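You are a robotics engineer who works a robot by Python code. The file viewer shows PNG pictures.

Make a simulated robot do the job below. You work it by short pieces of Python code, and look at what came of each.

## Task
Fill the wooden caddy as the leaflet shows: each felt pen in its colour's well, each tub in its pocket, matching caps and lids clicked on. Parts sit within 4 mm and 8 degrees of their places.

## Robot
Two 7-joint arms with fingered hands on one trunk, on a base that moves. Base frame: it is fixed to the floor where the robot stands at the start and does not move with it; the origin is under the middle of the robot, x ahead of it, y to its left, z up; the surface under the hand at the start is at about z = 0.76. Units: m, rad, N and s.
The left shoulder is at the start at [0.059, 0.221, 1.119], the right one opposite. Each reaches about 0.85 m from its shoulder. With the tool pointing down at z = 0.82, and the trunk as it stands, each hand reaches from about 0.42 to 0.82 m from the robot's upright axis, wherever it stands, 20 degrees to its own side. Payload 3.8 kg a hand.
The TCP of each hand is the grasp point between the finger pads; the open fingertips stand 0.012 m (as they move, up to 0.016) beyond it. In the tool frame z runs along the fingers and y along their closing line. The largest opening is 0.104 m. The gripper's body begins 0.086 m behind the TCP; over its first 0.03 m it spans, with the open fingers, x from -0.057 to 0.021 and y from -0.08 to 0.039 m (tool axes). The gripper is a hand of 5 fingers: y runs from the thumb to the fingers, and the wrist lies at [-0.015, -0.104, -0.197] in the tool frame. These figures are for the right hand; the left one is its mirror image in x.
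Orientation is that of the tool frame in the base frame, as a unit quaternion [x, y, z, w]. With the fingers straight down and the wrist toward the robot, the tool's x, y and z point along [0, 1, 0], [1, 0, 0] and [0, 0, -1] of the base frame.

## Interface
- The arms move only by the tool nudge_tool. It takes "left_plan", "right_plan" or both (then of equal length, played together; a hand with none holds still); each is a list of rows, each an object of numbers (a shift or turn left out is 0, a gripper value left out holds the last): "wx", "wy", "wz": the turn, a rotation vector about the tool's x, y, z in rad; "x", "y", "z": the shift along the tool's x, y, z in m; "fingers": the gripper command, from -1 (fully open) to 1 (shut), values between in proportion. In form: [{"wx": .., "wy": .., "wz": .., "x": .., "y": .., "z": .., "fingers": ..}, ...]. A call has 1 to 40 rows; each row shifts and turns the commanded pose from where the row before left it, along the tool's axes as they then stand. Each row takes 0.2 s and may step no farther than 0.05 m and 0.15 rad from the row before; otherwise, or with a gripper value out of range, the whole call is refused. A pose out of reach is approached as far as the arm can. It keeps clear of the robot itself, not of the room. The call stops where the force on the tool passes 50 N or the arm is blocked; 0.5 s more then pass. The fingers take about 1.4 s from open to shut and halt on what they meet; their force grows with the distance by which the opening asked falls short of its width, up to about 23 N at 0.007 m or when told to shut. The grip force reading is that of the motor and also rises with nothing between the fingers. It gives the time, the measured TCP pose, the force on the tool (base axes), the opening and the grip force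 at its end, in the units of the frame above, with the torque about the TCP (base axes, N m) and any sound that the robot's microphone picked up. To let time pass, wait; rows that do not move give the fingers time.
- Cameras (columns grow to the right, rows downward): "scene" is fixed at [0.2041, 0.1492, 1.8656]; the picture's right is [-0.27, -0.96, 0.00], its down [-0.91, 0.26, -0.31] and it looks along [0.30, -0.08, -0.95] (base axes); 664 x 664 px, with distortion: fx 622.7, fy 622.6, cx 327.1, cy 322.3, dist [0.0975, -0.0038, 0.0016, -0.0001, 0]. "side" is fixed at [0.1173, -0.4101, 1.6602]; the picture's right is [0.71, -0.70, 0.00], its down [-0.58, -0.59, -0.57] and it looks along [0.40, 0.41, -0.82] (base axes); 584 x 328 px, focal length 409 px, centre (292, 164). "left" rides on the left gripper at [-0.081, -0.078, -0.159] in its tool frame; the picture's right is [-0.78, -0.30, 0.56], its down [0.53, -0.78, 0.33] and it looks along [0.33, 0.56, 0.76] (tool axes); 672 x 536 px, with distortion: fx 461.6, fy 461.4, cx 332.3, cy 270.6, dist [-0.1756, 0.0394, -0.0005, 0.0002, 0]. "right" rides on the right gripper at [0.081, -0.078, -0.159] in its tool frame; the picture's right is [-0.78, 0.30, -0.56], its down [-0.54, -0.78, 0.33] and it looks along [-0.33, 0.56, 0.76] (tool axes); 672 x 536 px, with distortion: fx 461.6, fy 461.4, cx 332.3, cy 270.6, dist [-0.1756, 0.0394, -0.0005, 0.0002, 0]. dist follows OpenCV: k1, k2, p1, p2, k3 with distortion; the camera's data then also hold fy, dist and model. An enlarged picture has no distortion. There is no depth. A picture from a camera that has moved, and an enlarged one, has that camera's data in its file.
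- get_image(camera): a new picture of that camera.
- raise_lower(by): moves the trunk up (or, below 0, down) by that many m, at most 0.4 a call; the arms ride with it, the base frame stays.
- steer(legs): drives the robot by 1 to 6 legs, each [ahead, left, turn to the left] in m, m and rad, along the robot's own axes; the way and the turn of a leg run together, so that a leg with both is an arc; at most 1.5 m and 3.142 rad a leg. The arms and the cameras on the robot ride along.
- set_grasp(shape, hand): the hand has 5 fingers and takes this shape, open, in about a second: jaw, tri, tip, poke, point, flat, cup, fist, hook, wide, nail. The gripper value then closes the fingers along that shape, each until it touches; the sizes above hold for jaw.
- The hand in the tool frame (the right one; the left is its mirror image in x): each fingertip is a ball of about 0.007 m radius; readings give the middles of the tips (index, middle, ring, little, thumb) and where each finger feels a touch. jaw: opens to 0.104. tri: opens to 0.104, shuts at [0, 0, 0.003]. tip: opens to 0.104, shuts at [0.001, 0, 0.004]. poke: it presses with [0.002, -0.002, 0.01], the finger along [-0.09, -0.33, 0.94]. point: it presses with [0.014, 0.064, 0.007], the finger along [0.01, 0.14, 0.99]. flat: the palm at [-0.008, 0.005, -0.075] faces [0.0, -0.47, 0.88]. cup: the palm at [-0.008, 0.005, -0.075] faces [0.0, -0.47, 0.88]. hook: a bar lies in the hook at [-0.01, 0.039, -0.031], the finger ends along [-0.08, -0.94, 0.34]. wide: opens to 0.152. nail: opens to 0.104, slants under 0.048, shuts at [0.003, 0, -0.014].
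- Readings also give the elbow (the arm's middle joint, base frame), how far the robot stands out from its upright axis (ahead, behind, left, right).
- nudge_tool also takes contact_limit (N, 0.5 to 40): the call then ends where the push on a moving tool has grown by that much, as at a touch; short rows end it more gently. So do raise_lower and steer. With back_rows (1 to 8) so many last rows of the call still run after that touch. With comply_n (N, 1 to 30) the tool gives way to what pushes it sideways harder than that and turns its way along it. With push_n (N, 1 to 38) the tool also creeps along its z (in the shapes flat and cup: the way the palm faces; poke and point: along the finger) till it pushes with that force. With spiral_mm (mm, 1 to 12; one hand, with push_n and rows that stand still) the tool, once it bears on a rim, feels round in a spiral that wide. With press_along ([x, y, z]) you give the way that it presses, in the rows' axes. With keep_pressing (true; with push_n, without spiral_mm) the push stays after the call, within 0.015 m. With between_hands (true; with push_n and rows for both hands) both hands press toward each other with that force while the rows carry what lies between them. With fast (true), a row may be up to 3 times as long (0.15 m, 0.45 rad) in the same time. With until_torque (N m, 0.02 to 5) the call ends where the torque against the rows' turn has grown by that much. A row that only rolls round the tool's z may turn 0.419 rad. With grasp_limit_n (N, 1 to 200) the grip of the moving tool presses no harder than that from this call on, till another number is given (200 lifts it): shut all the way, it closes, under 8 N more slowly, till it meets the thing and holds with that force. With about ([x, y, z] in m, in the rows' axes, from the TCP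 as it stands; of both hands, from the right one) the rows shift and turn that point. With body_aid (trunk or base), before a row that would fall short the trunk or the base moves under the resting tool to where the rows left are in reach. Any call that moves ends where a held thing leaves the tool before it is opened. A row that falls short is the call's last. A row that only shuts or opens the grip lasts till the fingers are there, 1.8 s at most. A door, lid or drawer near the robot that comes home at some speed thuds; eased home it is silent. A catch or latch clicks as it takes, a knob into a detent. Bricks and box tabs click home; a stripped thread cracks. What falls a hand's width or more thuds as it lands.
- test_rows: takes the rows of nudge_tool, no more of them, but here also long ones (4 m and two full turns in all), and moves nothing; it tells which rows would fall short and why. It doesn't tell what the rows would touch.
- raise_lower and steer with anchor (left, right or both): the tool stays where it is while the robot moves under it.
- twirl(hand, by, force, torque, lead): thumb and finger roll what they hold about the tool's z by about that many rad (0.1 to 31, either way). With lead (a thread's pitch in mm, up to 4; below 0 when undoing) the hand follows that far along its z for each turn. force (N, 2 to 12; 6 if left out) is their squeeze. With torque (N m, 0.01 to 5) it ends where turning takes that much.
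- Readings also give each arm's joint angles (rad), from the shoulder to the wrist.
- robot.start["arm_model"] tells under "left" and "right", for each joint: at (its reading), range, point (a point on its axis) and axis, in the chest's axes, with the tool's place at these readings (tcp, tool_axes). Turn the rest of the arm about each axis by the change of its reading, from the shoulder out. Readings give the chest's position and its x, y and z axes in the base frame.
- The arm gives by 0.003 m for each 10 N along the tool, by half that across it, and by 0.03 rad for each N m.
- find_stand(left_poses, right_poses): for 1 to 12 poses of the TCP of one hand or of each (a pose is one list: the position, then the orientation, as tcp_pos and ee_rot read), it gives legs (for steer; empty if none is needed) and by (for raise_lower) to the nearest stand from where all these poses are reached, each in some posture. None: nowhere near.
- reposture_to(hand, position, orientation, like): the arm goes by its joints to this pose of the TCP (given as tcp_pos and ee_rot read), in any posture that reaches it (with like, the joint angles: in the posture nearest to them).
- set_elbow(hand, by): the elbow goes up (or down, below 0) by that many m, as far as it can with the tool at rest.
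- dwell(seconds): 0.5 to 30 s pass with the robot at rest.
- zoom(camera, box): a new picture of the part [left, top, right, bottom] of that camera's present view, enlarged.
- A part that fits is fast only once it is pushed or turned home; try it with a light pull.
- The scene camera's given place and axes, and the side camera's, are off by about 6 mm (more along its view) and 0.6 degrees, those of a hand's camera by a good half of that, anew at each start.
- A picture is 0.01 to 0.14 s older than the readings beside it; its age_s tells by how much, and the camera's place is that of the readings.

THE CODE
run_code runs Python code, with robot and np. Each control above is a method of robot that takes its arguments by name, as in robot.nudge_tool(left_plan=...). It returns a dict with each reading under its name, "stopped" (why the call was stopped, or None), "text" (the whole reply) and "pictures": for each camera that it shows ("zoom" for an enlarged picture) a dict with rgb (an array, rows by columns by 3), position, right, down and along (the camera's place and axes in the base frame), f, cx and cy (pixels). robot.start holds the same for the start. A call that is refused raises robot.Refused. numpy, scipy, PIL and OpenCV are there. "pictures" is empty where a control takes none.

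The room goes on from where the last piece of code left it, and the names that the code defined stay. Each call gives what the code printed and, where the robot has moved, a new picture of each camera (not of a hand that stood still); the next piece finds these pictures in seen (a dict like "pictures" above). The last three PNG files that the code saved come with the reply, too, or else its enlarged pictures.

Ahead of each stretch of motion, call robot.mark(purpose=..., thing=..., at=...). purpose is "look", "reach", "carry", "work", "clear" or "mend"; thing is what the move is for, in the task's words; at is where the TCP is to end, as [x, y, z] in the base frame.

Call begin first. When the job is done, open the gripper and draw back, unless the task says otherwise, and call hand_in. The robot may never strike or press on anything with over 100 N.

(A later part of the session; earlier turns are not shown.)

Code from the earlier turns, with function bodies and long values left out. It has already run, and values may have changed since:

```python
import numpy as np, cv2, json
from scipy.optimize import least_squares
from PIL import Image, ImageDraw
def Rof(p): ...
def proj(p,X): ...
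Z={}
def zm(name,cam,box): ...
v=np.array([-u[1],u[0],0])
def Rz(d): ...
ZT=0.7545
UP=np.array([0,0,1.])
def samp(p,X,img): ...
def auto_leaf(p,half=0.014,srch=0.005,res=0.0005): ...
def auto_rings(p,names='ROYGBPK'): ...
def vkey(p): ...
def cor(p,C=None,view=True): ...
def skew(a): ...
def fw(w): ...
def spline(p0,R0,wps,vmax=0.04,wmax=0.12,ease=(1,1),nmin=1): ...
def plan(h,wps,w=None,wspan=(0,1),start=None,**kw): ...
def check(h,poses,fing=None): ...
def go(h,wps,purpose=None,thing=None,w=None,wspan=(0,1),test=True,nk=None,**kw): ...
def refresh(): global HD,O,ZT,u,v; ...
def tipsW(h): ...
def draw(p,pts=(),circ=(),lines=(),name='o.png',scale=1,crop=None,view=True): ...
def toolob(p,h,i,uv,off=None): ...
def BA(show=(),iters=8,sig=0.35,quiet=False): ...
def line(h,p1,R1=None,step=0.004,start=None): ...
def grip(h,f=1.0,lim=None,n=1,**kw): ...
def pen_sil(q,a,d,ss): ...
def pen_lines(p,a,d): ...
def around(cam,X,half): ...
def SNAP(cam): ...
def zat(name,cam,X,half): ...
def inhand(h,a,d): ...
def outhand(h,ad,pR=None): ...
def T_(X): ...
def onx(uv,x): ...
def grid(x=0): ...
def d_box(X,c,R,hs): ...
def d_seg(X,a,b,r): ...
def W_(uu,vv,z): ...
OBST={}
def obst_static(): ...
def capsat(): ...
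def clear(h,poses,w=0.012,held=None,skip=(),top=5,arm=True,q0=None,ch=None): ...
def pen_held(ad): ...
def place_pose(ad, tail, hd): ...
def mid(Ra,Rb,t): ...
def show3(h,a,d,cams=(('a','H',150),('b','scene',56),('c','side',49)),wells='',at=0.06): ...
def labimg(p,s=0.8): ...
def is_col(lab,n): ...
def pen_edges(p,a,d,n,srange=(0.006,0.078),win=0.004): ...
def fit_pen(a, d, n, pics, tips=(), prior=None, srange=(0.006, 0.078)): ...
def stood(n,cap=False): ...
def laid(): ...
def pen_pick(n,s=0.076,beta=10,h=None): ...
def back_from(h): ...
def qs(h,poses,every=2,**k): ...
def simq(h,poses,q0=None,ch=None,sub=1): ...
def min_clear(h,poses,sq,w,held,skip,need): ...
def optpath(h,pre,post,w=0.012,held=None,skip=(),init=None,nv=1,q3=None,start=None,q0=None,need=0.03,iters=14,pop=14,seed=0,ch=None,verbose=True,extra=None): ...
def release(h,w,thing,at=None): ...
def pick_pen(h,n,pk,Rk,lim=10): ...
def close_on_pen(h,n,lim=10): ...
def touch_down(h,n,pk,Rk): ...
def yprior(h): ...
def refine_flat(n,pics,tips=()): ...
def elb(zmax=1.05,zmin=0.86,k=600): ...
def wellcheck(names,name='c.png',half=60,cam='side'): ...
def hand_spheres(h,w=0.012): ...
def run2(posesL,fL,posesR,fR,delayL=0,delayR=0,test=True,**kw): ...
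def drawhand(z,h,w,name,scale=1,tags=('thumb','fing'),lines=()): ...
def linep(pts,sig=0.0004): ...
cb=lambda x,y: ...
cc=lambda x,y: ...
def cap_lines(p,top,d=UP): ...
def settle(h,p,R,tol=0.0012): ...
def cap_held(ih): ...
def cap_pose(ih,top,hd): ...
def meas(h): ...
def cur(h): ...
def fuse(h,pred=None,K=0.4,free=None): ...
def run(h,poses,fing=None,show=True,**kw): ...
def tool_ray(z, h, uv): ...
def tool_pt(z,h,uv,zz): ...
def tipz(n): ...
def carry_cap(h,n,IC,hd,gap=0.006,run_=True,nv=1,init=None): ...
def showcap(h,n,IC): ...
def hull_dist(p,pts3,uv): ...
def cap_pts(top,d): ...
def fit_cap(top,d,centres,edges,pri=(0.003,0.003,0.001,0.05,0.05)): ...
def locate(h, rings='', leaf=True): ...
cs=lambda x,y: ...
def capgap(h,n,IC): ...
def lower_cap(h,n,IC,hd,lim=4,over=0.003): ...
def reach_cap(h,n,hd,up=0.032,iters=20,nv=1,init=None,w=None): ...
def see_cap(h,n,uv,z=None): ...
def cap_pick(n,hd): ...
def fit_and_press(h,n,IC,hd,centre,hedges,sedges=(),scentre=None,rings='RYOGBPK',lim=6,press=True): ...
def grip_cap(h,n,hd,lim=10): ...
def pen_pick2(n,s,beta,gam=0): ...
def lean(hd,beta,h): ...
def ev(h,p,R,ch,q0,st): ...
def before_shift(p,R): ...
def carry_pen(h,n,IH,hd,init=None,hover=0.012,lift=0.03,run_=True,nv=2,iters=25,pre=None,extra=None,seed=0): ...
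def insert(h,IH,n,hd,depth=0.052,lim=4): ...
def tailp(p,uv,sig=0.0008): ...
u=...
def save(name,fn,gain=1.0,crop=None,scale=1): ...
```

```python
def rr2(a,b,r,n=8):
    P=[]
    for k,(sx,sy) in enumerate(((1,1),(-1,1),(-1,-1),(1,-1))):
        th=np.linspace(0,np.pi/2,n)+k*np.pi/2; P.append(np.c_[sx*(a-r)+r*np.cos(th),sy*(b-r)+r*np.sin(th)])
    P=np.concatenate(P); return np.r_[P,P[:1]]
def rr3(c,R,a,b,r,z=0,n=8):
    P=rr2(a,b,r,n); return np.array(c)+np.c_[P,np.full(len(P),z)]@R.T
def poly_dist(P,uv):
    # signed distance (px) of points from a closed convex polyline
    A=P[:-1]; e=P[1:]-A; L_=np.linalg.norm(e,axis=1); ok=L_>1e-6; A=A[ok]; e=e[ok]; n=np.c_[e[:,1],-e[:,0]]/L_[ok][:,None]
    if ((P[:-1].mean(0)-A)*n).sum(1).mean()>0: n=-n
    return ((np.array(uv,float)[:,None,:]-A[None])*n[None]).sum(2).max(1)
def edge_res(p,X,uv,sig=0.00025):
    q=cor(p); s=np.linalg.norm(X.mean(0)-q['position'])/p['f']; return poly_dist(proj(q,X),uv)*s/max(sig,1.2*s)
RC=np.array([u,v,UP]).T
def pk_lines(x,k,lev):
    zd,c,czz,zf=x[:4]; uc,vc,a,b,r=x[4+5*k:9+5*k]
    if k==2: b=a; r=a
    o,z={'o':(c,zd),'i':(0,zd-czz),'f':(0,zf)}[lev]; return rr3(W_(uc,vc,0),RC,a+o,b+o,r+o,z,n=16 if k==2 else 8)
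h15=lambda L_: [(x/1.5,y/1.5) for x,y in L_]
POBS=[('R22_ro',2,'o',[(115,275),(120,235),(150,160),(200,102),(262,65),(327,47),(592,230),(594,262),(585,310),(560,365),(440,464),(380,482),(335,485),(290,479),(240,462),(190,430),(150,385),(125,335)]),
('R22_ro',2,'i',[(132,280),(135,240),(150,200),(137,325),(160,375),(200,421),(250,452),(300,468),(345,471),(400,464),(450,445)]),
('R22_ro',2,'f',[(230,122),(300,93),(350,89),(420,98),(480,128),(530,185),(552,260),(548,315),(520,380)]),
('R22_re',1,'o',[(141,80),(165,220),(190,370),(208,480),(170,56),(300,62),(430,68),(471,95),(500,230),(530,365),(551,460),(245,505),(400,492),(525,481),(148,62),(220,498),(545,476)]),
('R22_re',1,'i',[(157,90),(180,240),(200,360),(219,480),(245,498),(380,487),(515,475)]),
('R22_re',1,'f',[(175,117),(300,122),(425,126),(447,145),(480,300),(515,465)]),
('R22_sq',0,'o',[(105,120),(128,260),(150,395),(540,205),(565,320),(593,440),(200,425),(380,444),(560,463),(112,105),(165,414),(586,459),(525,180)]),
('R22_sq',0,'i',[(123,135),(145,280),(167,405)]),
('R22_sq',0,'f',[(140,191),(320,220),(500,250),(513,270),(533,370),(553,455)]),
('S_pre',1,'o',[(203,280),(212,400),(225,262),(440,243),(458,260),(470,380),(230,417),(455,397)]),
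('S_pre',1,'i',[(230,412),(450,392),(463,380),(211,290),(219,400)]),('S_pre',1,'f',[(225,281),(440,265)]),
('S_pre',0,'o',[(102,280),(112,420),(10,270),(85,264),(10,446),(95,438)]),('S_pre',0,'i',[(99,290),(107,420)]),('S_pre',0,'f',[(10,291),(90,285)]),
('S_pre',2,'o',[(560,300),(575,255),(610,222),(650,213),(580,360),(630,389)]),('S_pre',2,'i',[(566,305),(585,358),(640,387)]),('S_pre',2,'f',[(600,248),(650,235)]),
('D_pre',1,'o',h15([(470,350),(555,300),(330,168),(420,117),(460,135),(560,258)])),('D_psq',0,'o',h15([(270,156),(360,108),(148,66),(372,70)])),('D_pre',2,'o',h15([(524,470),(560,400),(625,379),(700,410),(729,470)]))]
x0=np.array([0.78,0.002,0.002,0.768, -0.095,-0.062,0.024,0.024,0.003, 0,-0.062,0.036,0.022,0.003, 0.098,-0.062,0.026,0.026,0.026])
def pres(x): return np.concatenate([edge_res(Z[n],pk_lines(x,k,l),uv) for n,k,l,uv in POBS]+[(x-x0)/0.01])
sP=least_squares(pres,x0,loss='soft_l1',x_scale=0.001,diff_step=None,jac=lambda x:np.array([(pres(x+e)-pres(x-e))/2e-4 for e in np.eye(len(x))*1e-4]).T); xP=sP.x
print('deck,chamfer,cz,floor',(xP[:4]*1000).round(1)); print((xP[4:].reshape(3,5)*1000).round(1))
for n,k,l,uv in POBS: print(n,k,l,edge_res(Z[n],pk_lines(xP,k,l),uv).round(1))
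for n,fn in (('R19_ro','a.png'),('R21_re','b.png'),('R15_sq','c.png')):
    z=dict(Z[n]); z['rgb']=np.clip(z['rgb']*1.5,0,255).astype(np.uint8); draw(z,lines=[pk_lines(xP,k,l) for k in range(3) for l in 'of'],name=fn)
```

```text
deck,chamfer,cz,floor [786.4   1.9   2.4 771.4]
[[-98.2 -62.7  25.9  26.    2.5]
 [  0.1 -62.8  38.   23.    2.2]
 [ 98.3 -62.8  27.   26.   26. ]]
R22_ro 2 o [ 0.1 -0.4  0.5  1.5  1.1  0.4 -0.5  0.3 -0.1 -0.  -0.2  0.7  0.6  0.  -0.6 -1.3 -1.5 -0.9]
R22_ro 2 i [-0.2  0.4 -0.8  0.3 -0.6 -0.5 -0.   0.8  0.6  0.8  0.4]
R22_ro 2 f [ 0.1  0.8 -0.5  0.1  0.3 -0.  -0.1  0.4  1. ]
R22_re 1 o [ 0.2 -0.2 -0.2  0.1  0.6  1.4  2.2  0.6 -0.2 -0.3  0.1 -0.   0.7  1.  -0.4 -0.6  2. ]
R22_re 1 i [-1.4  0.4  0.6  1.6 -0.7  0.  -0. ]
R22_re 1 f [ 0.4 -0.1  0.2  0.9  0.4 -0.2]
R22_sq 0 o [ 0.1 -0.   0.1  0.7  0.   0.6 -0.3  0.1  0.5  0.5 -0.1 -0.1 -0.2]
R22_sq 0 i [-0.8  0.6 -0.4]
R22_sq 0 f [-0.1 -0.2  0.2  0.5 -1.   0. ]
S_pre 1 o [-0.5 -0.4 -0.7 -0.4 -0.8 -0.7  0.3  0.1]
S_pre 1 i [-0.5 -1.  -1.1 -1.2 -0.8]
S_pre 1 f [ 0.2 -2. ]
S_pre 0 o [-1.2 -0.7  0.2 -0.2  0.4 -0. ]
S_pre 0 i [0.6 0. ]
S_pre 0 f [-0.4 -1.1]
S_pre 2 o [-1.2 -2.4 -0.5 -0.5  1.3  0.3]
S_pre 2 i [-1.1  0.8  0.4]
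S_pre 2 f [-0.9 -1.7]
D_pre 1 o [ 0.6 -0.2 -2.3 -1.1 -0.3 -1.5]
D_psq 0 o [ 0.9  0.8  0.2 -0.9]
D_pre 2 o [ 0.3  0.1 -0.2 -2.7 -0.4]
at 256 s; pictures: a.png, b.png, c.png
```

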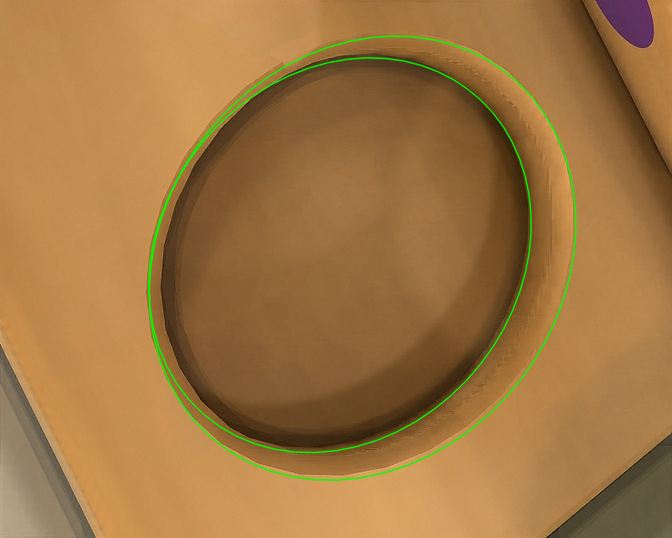

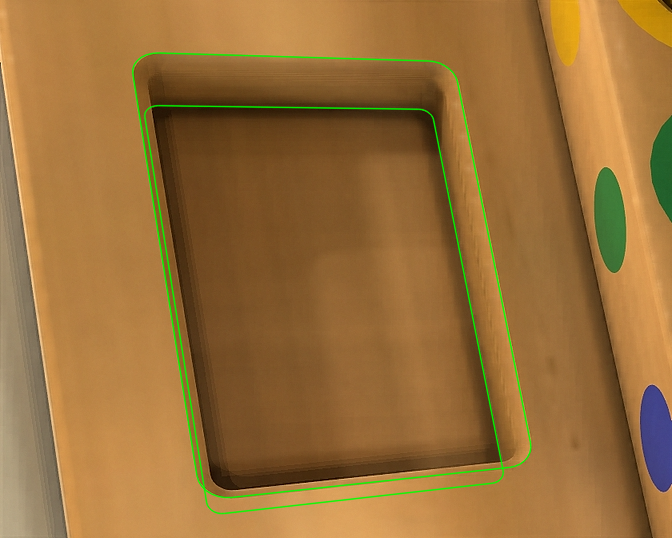

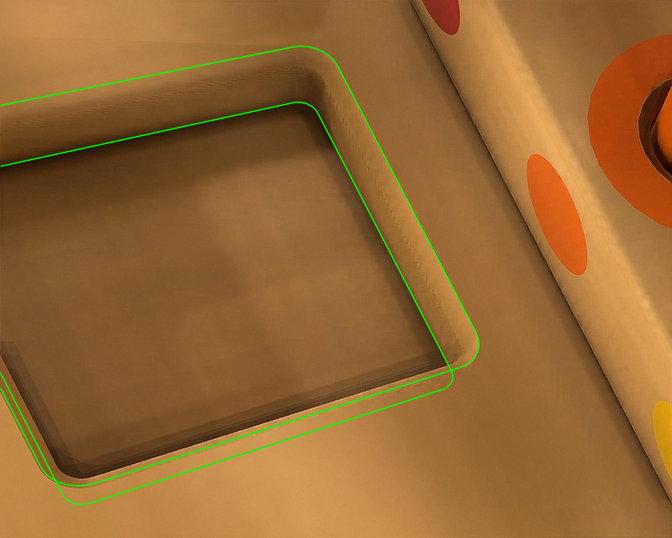

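```python
ZD,ZF=xP[0],xP[3]
POCK={'blue':W_(-0.0982,-0.0628,ZF),'pink':W_(0,-0.0628,ZF),'teal':W_(0.0983,-0.0628,ZF)}
OBST['deck']=('box',W_(0,-0.0625,(ZD+ZT)/2),RC,np.array([0.147,0.042,(ZD-ZT)/2]))
zat('D22_teal','side',np.array([0.49,-0.115,0.785]),49)
save('R20_teal','a.png',1.8); save('D22_teal','b.png',1.6,crop=[192,64,392,264],scale=3); save('S_r1','c.png',1.5)
print([k for k in Z if k[0] in 'SD'])
```

```text
['D_cad', 'S_cad', 'S_pens1', 'S_pens2', 'D_pens', 'S_r1', 'S_r2', 'D_r', 'S_leaf', 'S_pink', 'S_floor', 'S_floor2', 'D_floor', 'S_leafall', 'D_leaf1', 'S_cad1', 'D2_f', 'D3_f', 'S_capYP', 'S_or', 'S_gr', 'D7', 'D8', 'S_tips', 'D_tips', 'S_k', 'S_cadall', 'S_b', 'D_cam', 'S_psq', 'D_psq', 'S_pre', 'D_pre', 'S_pro', 'D_pro', 'S13_ptub', 'S13_plid', 'D13_pink', 'D22_teal']
at 256 s; pictures: a.png, b.png, c.png
```

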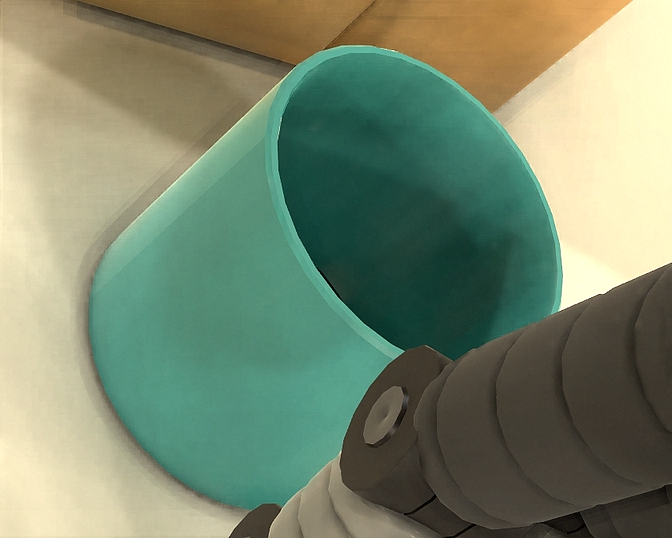

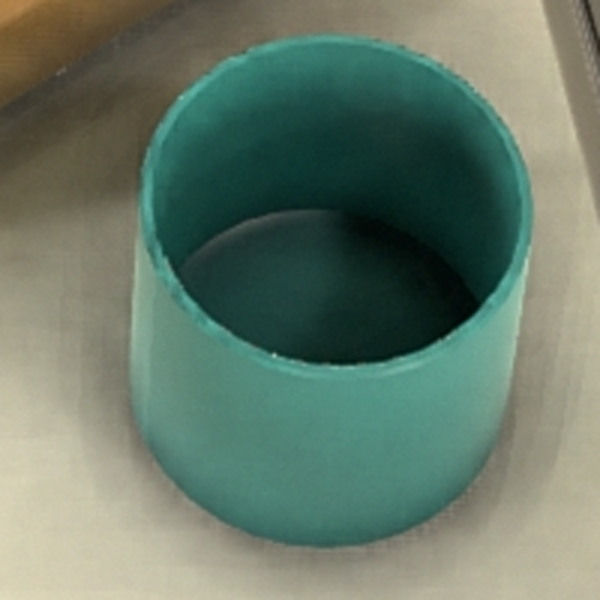

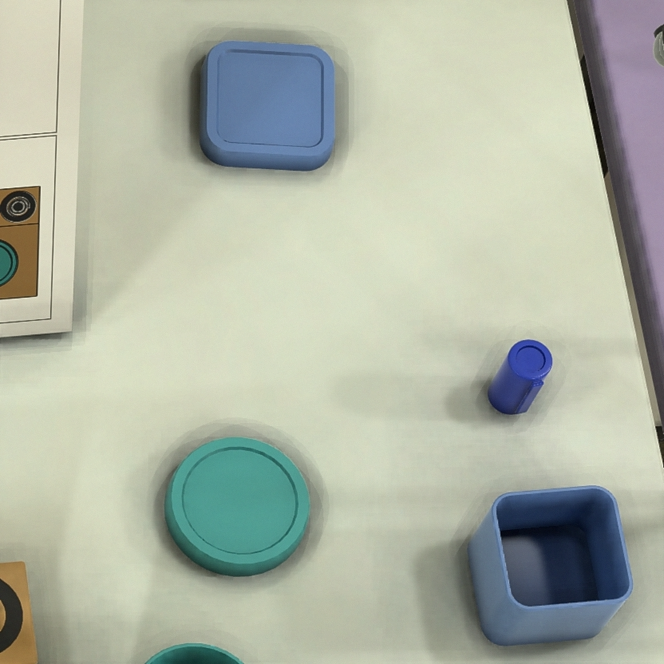

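```python
import time; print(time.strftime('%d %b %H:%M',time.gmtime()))
from scipy.spatial import ConvexHull
HUE={'teal':175,'blue':270,'pink':25}
def prism(c,R,S,n=8):
    a,b,r,h,cb,ct=S; n=16 if r>=min(a,b)-1e-6 else n
    return np.concatenate([rr3(c,R,a-o,b-o,max(r-o,1e-4),z,n)[:-1] for o,z in ((cb,0),(0,cb),(0,h-ct),(ct,h))])
def hull2(q,X):
    P=proj(q,X); H=P[ConvexHull(P).vertices]; return np.r_[H,H[:1]]
def objness(p,col):
    k='_ob'+col
    if k not in p:
        im=cv2.GaussianBlur(p['rgb'].astype(np.float32),(0,0),0.8)+4; l=np.log(im); R_,G_,B_=l[...,0],l[...,1],l[...,2]
        p[k]={'teal':(G_+B_)/2-R_,'blue':B_-R_,'pink':R_-G_}[col].astype(np.float32)
    return p[k]
THR={'teal':0.22,'blue':0.10,'pink':0.27}
def sil_pts(p,X,col,w=0.003,N=90,thr=None):
    q=cor(p); H=hull2(q,X); s=np.linalg.norm(X.mean(0)-q['position'])/p['f']; L_=np.r_[0,np.cumsum(np.linalg.norm(np.diff(H,axis=0),axis=1))]
    tt=(np.arange(N)+0.5)/N*L_[-1]; P=np.c_[np.interp(tt,L_,H[:,0]),np.interp(tt,L_,H[:,1])]; k=np.searchsorted(L_,tt)-1; e=H[k+1]-H[k]; nn=np.c_[e[:,1],-e[:,0]]/np.linalg.norm(e,axis=1)[:,None]
    if ((P-P.mean(0))*nn).sum(1).mean()<0: nn=-nn
    W=int(np.ceil(w/s))+4; ss=np.arange(-W,W+0.1,0.5); U=(P[:,None]+ss[None,:,None]*nn[:,None]).astype(np.float32); ob=objness(p,col); hh,ww=ob.shape
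    I=cv2.remap(ob,U[...,0],U[...,1],cv2.INTER_LINEAR); ok=(U.min((1,2))>1)&(U[...,0].max(1)<ww-2)&(U[...,1].max(1)<hh-2); out=[]; thr=thr or THR[col]
    lab=cv2.cvtColor(cv2.GaussianBlur(p['rgb'].astype(np.float32),(0,0),0.7)/255,cv2.COLOR_RGB2Lab); Lb=cv2.remap(lab,U[...,0],U[...,1],cv2.INTER_LINEAR)
    for i in np.where(ok)[0]:
        ins=I[i]>thr
        if not ins[:4].all() or ins[-4:].any(): continue
        j=np.where(ins)[0].max(); G=np.linalg.norm(Lb[i,2:]-Lb[i,:-2],axis=1); lo,hi=max(j-1-7,0),min(j-1+7,len(G)); m=lo+G[lo:hi].argmax(); idx=np.arange(max(m-3,0),min(m+4,len(G))); wt=np.maximum(G[idx]-0.5*G[m],0)
        out.append(P[i]+nn[i]*np.interp((wt*idx).sum()/wt.sum()+1,np.arange(len(ss)),ss))
    return np.array(out).reshape(-1,2)
def sil_res(p,X,uv,sig=0.0003):
    if len(uv)==0: return np.zeros(0)
    q=cor(p); s=np.linalg.norm(X.mean(0)-q['position'])/p['f']; return poly_dist(hull2(q,X),uv)*s/sig
def njac(f,st): return lambda x:np.array([(f(x+e)-f(x-e))/(2*e.sum()) for e in np.diag(st)]).T
def fit_table(names,col,c,yaw,S,round_=False,square=False,free=True,ws=(0.005,0.003,0.0015),zb=None,camsig=0.0006,drop=None):
    zb=ZT if zb is None else zb; m=len(names); x0=np.r_[c[0],c[1],np.radians(yaw),S[:4],np.zeros(2*m)]; x=x0.copy()
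    def unp(x):
        a,b,r,h=x[3:7]
        if round_: b=r=a
        if square: b=a
        return np.array([x[0],x[1],zb]),Rz(np.degrees(x[2])),(a,b,r,h)+tuple(S[4:])
    def Xof(x,i):
        c_,R_,S_=unp(x); q=Z[names[i]]; return prism(c_+np.array(q['right'])*x[7+2*i]+np.array(q['down'])*x[8+2*i],R_,S_)
    pr=np.r_[0.02,0.02,0.3,[0.01 if free else 2e-5]*4,[camsig]*(2*m)]
    for w_ in ws:
        E=[sil_pts(Z[n],Xof(x,i),col,w_) for i,n in enumerate(names)]
        if drop: E=[e[[not drop(n,q_) for q_ in e]] if len(e) else e for n,e in zip(names,E)]
        f=lambda x: np.concatenate([sil_res(Z[n],Xof(x,i),E[i]) for i,n in enumerate(names)]+[(x-x0)/pr*3])
        x=least_squares(f,x,loss='cauchy',x_scale=np.r_[.001,.001,.03,[.001]*(4+2*m)],jac=njac(f,np.r_[1e-4,1e-4,3e-3,[1e-4]*(4+2*m)]),max_nfev=25).x
    c_,R_,S_=unp(x); print(col,'c',c_.round(4),'yaw %.1f'%np.degrees(x[2]),'S mm',(np.array(S_)*1000).round(1))
    for i,n in enumerate(names):
        r_=sil_res(Z[n],Xof(x,i),E[i]); print('   ',n,len(r_),'pts, in',(np.abs(r_)<1.5).sum(),'shift mm',(x[7+2*i:9+2*i]*1000).round(1))
    return c_,np.degrees(x[2]),S_,E
def prism_lines(p,c,R,S):
    a,b,r,h,cb,ct=S; n=16 if r>=min(a,b)-1e-6 else 8; X=prism(c,R,S); P=proj(cor(p),X); H=X[ConvexHull(P).vertices]
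    return [np.r_[H,H[:1]],rr3(c,R,a-ct,b-ct,r-ct,h,n)]
def showp(n,c,R,S,fn,gain=1.4,E=None,extra=(),size=520):
    z=dict(Z[n]); z['rgb']=np.clip(z['rgb']*gain,0,255).astype(np.uint8)
    if E is not None:
        for e in E: cv2.circle(z['rgb'],(int(round(e[0])),int(round(e[1]))),1,(255,0,0),-1)
    P=proj(cor(z),prism(c,R,S)); lo=np.maximum(P.min(0)-25,0); hi=np.minimum(P.max(0)+25,z['rgb'].shape[1::-1]); sc=size/max(hi-lo)
    draw(z,lines=prism_lines(z,c,R,S)+list(extra),name=fn,scale=sc,crop=[lo[0],lo[1],hi[0],hi[1]])
def mosaic(fns,out,cols=3,size=520):
    ims=[np.array(Image.open(f).convert('RGB')) for f in fns]; rows=(len(ims)+cols-1)//cols; M=np.zeros((rows*(size+4),min(cols,len(ims))*(size+4),3),np.uint8)
    for i,im in enumerate(ims): im=im[:size+2,:size+2]; y,x=(i//cols)*(size+4),(i%cols)*(size+4); M[y:y+im.shape[0],x:x+im.shape[1]]=im
    Image.fromarray(M).save(out)
def showall(names,c,R,S,E=None,out='a.png',extra=()):
    for i,n in enumerate(names): showp(n,c,R,S,'/tmp/_m%d.png'%i,E=None if E is None else E[i],extra=extra)
    mosaic(['/tmp/_m%d.png'%i for i in range(len(names))],out)
nm=['R20_teal','D22_teal','S_r2','R11_teal','R9_teal','D_r']
cT,_,ST_teal,E=fit_table(nm,'teal',(0.49,-0.115),0,(0.026,0.026,0.026,0.046,0.001,0.0007),round_=True,ws=(0.007,0.004,0.002))
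showall(nm,cT,np.eye(3),ST_teal,E)
```

```text
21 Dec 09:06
teal c [ 0.4945 -0.1144  0.7603] yaw 2.2 S mm [25.9 25.9 25.9 50.3  1.   0.7]
    R20_teal 71 pts, in 52 shift mm [ 1.1 -2.1]
    D22_teal 87 pts, in 75 shift mm [0.  0.2]
    S_r2 82 pts, in 49 shift mm [ 0.  -0.1]
    R11_teal 0 pts, in 0 shift mm [-0. -0.]
    R9_teal 90 pts, in 66 shift mm [ 1.2 -0.2]
    D_r 90 pts, in 62 shift mm [-0.4  0.1]
Traceback (most recent call last):
  File "code123", line 70, in <module>
    showall(nm,cT,np.eye(3),ST_teal,E)
    ~~~~~~~^^^^^^^^^^^^^^^^^^^^^^^^^^^
  File "code123", line 66, in showall
    for i,n in enumerate(names): showp(n,c,R,S,'/tmp/_m%d.png'%i,E=None if E is None else E[i],extra=extra)
                                 ~~~~~^^^^^^^^^^^^^^^^^^^^^^^^^^^^^^^^^^^^^^^^^^^^^^^^^^^^^^^^^^^^^^^^^^^^^
  File "code123", line 60, in showp
    draw(z,lines=prism_lines(z,c,R,S)+list(extra),name=fn,scale=sc,crop=[lo[0],lo[1],hi[0],hi[1]])
    ~~~~^^^^^^^^^^^^^^^^^^^^^^^^^^^^^^^^^^^^^^^^^^^^^^^^^^^^^^^^^^^^^^^^^^^^^^^^^^^^^^^^^^^^^^^^^^
  File "code23", line 8, in draw
    im=cv2.resize(np.ascontiguousarray(im),None,fx=scale,fy=scale,interpolation=cv2.INTER_CUBIC)
cv2.error: OpenCV(4.12.0) /io/opencv/modules/imgproc/src/resize.cpp:4208: error: (-215:Assertion failed) !ssize.empty() in function 'resize'
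at 256 s; pictures: _m0.png, _m1.png, _m2.png
```

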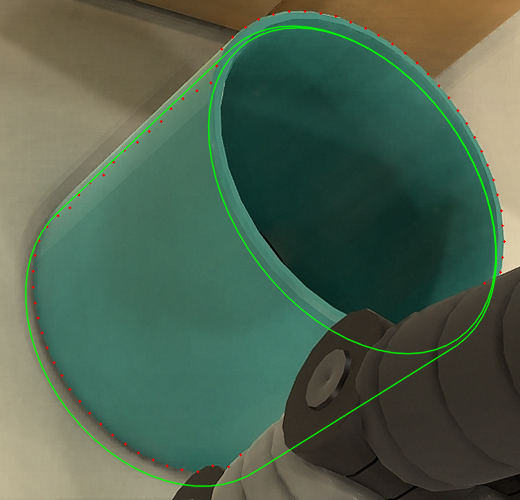

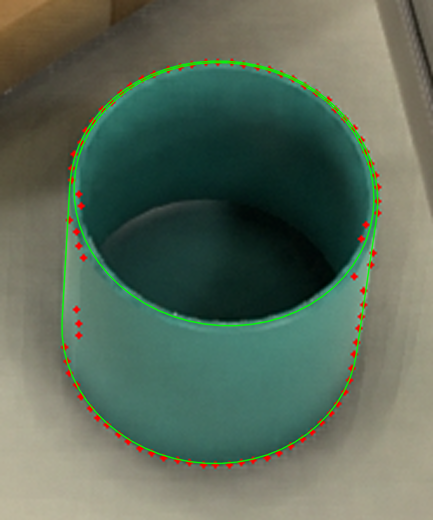

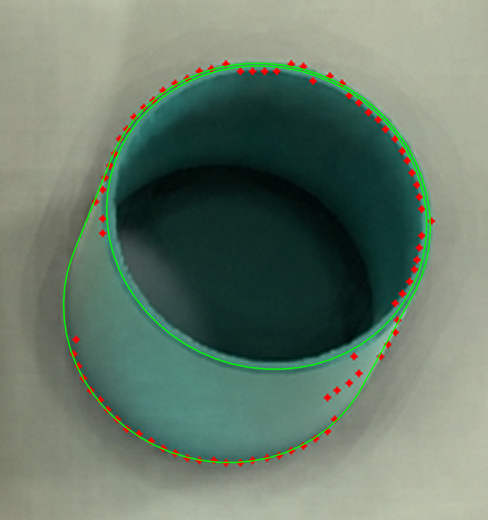

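```python
THR['teal']=0.12; THR['blue']=0.05
def inview(n,X):
    q=cor(Z[n]); c_=(np.array(X)-q['position'])@Rof(q)
    if c_[2]<0.03: return False
    P=proj(q,np.array(X))[0]; H_,W__=Z[n]['rgb'].shape[:2]; return -30<P[0]<W__+30 and -30<P[1]<H_+30
TUB={'teal':(cT,0.0,(0.026,0.026,0.026,0.050,0.001,0.0007))}
zat('S22_btub','scene',np.array([0.513,-0.27,0.785]),56); zat('D22_btub','side',np.array([0.513,-0.27,0.785]),49)
zat('S22_blid','scene',np.array([0.757,-0.236,0.765]),56); zat('D22_blid','side',np.array([0.757,-0.236,0.765]),49); zat('D22_tlid','side',np.array([0.585,-0.167,0.765]),49)
for lab_,X in (('btub',[0.513,-0.27,0.785]),('blid',[0.757,-0.236,0.77]),('tlid',[0.585,-0.167,0.77]),('ptub',[0.857,0.335,0.785]),('plid',[0.90,0.445,0.77])): print(lab_,[n for n in Z if inview(n,X)])
nm=['S_r1','D_r','R11_blue','R12_blue','R20_btub','R13_btub']; nm=[n for n in nm if inview(n,[0.513,-0.27,0.785])]
cB,yB,SB,E=fit_table(nm,'blue',(0.516,-0.272),-12,(0.025,0.025,0.006,0.05,0.001,0.0007),square=True,ws=(0.008,0.004,0.002))
showall(nm,cB,Rz(yB),SB,E)
```

```text
btub ['R_2', 'S_r1', 'S_r2', 'D_r', 'D_floor', 'R1_b', 'sp', 'R20_btub', 'S22_btub', 'D22_btub']
blid ['R_1', 'S_r1', 'D_r', 'D_floor', 'D_leaf1', 'R1_a', 'R11_blue', 'R12_blue', 'R13_blid', 'R14_blid', 'R21_blid', 'S22_blid', 'D22_blid']
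tlid ['D_cad', 'R_1', 'S_r1', 'D_r', 'D_floor', 'R1_a', 'R1_b', 'R7', 'R11_teal', 'R13_tlid', 'R18_tlid', 'R21_t', 'R22_t', 'D22_teal', 'D22_tlid']
ptub ['D_pens', 'S_pink', 'D_floor', 'S_leafall', 'D_leaf1', 'L2_b', 'D2_f', 'L3_b', 'D3_f', 'L7_pink', 'L11_tub', 'L12_tub', 'D_cam', 'L13_tub', 'S13_ptub', 'S13_plid', 'D13_pink']
plid ['D_pens', 'L_tips', 'S_pink', 'D_floor', 'D_leaf1', 'D2_f', 'L7_pink', 'L11_lid', 'L13_lid', 'S13_ptub', 'S13_plid', 'D13_pink']
blue c [ 0.5233 -0.2746  0.7603] yaw -9.4 S mm [25.  25.   9.3 42.1  1.   0.7]
    S_r1 90 pts, in 89 shift mm [ 0.  -0.2]
    D_r 84 pts, in 68 shift mm [-0.2  0.1]
    R20_btub 40 pts, in 37 shift mm [ 1.3 -2.4]
at 256 s; pictures: _m1.png, _m2.png, a.png
```

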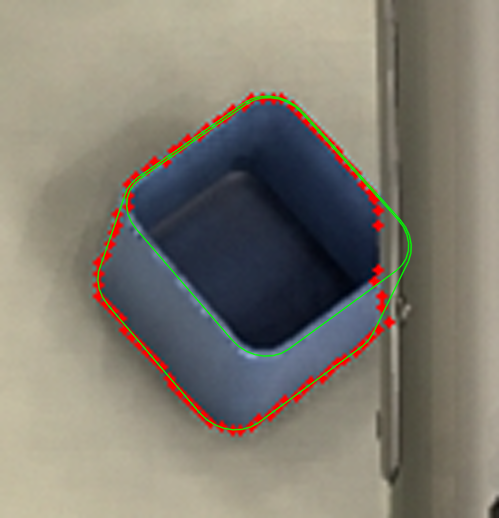

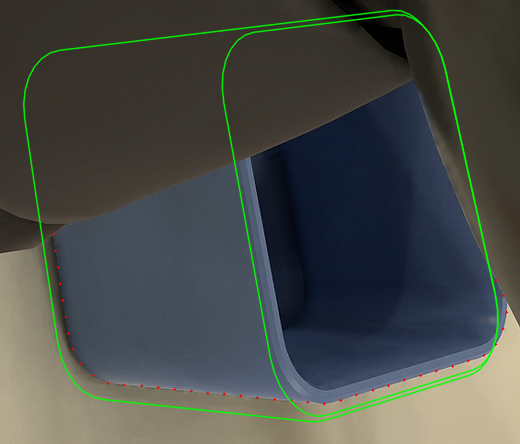

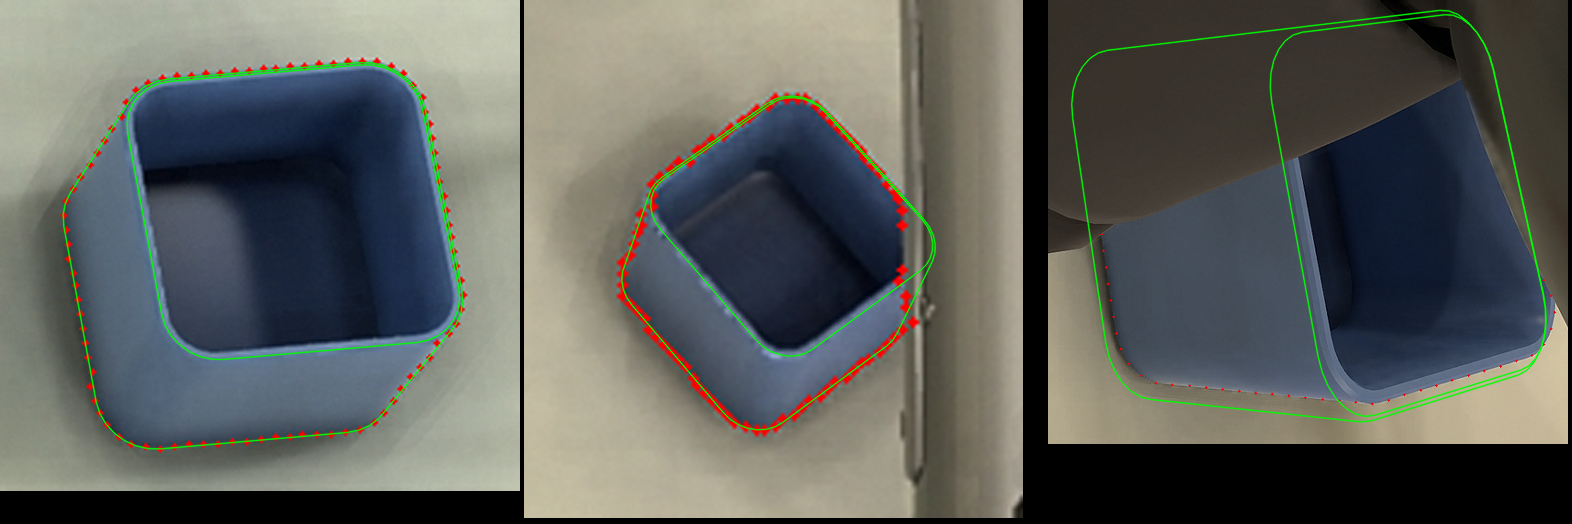

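```python
TUB['blue']=(cB,yB,(0.025,0.025,0.009,0.042,0.001,0.0007))
nm=['S_r1','D_r','R13_blid','R14_blid','S22_blid','D22_blid']
c_,y_,S_,E=fit_table(nm,'blue',(0.757,-0.236),-17,(0.027,0.027,0.011,0.012,0.0007,0.001),square=True,ws=(0.006,0.003,0.0015))
LID={'blue':(c_,y_,S_)}
showall(nm,c_,Rz(y_),S_,E,out='b.png')
nm=['S_r1','D_r','R11_teal','R1_a','R13_tlid','R21_t']
c_,y_,S_,E=fit_table(nm,'teal',(0.585,-0.167),0,(0.028,0.028,0.028,0.012,0.0007,0.001),round_=True,ws=(0.006,0.003,0.0015))
LID['teal']=(c_,0.0,S_)
showall(nm,c_,Rz(0),S_,E,out='c.png')
Image.open('b.png').save('b.png')
```

```text
blue c [ 0.7568 -0.2356  0.7603] yaw -18.4 S mm [27.5 27.5 11.3 12.   0.7  1. ]
    S_r1 90 pts, in 86 shift mm [ 0.2 -0. ]
    D_r 14 pts, in 13 shift mm [1.4 0.9]
    R13_blid 90 pts, in 72 shift mm [-0.  -1.4]
    R14_blid 73 pts, in 67 shift mm [-0.1 -1.7]
    S22_blid 90 pts, in 84 shift mm [ 0.2 -0. ]
    D22_blid 90 pts, in 86 shift mm [1.3 1.3]
teal c [ 0.585  -0.1673  0.7603] yaw -2.2 S mm [28.8 28.8 28.8 11.   0.7  1. ]
    S_r1 90 pts, in 85 shift mm [-0.   0.3]
    D_r 90 pts, in 80 shift mm [0.2 0.8]
    R11_teal 90 pts, in 89 shift mm [0.  0.8]
    R1_a 90 pts, in 86 shift mm [0.3 0.7]
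    R13_tlid 48 pts, in 48 shift mm [-0.8 -0.9]
    R21_t 90 pts, in 89 shift mm [ 0.1 -0. ]
at 256 s; pictures: _m5.png, c.png, b.png
```

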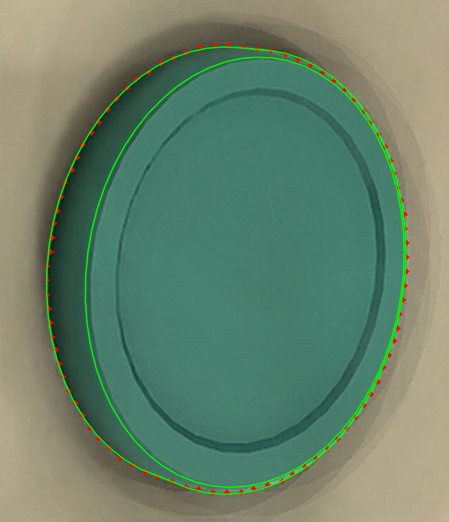

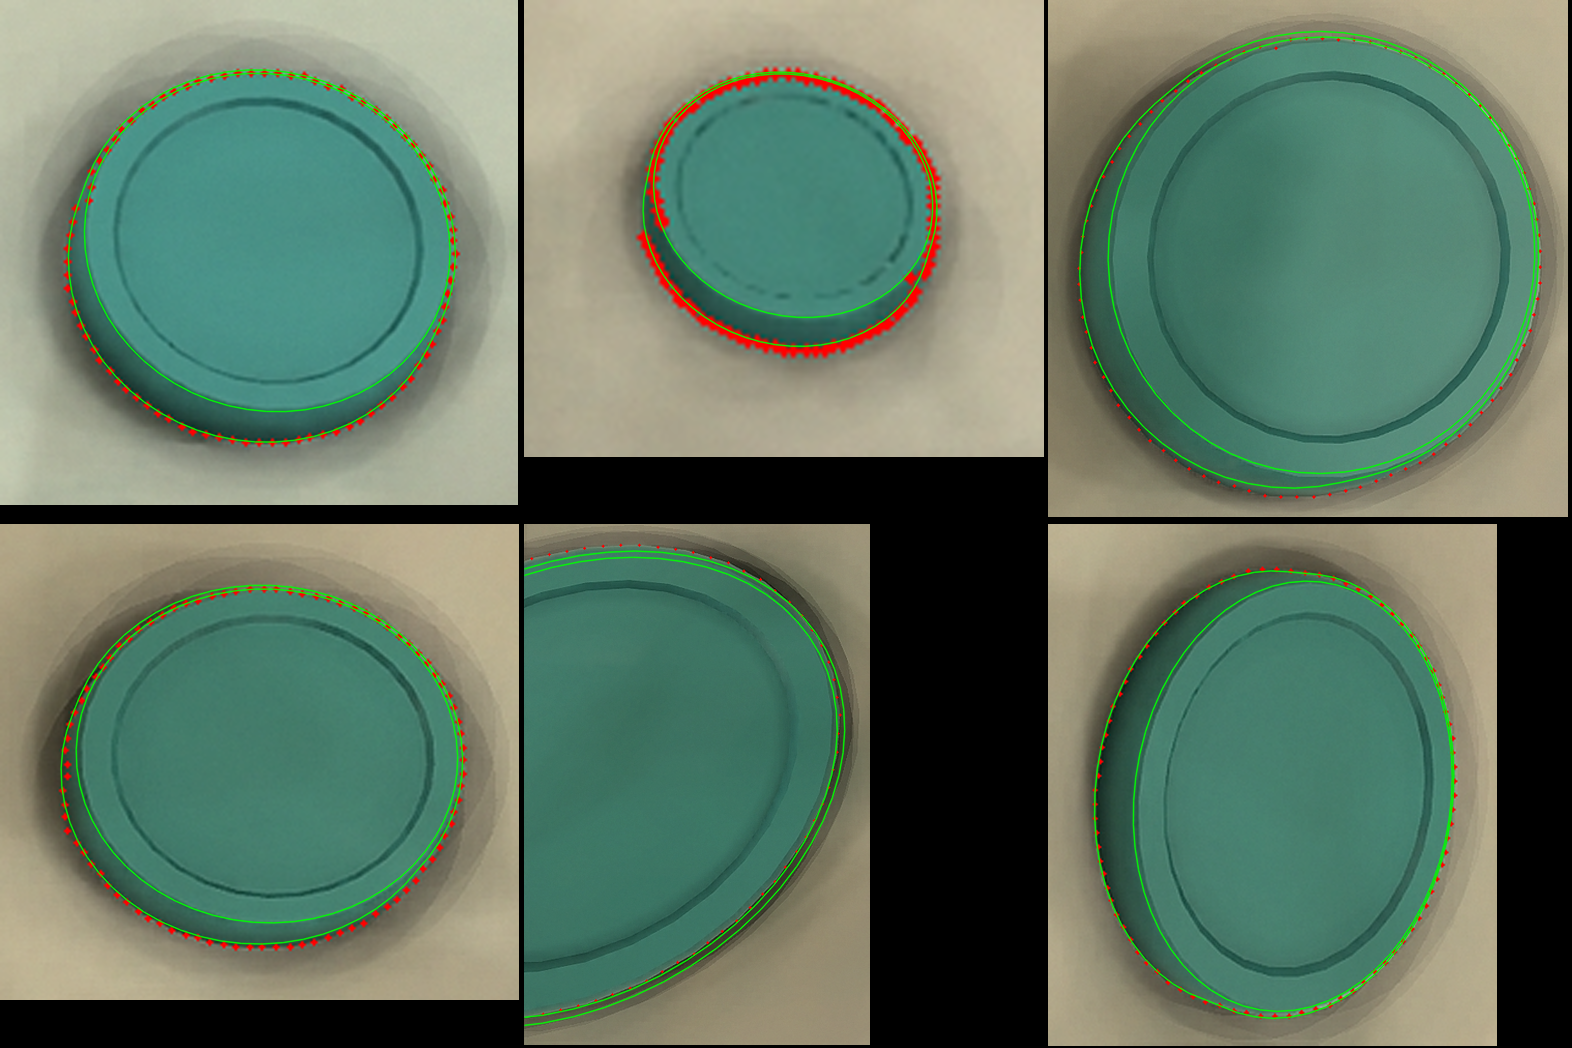

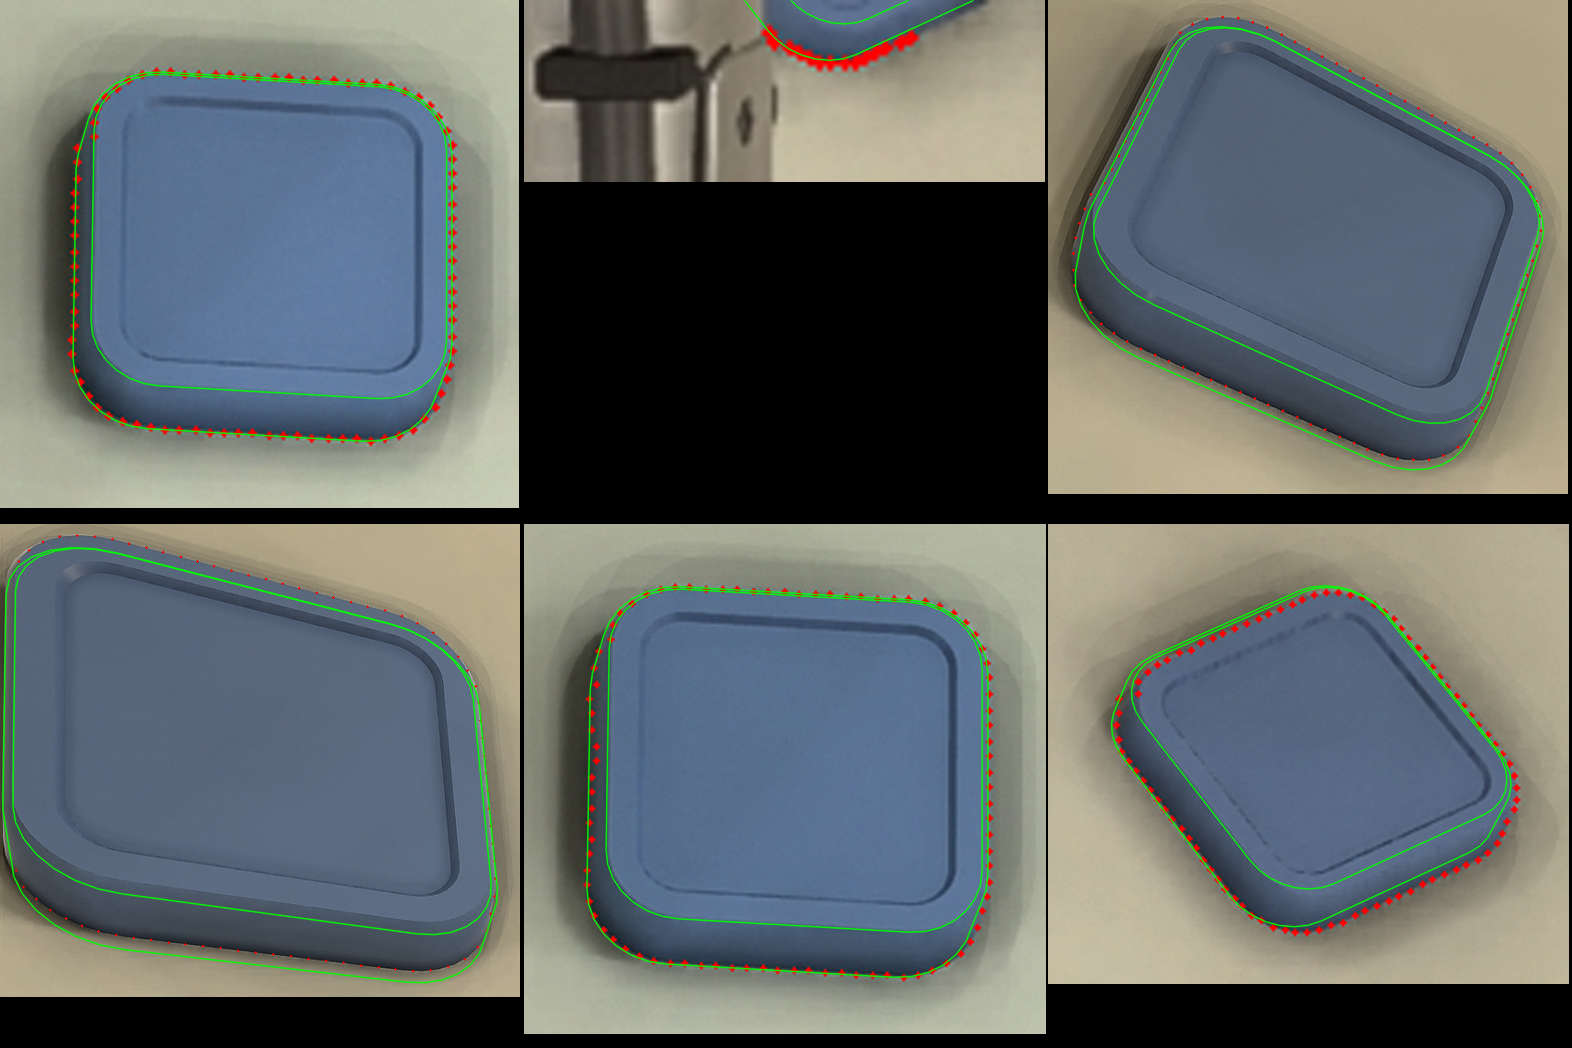

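```python
nm=['S13_ptub','S_pink','L13_tub','L12_tub','L11_tub','L7_pink']
c_,y_,S_,E=fit_table(nm,'pink',(0.862,0.339),0,(0.037,0.022,0.009,0.04,0.001,0.0007),ws=(0.01,0.006,0.003,0.0015))
TUB['pink']=(c_,y_,S_)
showall(nm,c_,Rz(y_),S_,E,out='b.png')
nm=['S13_plid','S_pink','L13_lid','L11_lid','D13_pink','L7_pink']
c_,y_,S_,E=fit_table(nm,'pink',(0.899,0.447),-15,(0.0396,0.0246,0.011,0.0115,0.0007,0.001),ws=(0.008,0.004,0.0015))
LID['pink']=(c_,y_,S_)
showall(nm,c_,Rz(y_),S_,E,out='c.png')
Image.open('b.png').save('b.png'); Image.open('c.png').save('c.png');
```

```text
pink c [0.8712 0.3435 0.7603] yaw 3.8 S mm [36.9 22.   8.9 40.1  1.   0.7]
    S13_ptub 73 pts, in 64 shift mm [-0.1 -0.2]
    S_pink 74 pts, in 51 shift mm [-0.1 -0.3]
    L13_tub 90 pts, in 79 shift mm [0.4 0. ]
    L12_tub 90 pts, in 86 shift mm [ 1.4 -1. ]
    L11_tub 90 pts, in 90 shift mm [-0.9  0.4]
    L7_pink 90 pts, in 90 shift mm [ 0.  -1.7]
pink c [0.9004 0.4506 0.7603] yaw -5.3 S mm [39.7 24.7 11.7 11.3  0.7  1. ]
    S13_plid 90 pts, in 87 shift mm [ 0.1 -0. ]
    S_pink 90 pts, in 82 shift mm [ 0.  -0.1]
    L13_lid 68 pts, in 65 shift mm [0.8 0.2]
    L11_lid 90 pts, in 86 shift mm [-0.8  1. ]
    D13_pink 90 pts, in 88 shift mm [0.8 0.2]
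    L7_pink 90 pts, in 86 shift mm [-0.3 -1. ]
at 256 s; pictures: _m5.png, b.png, c.png
```

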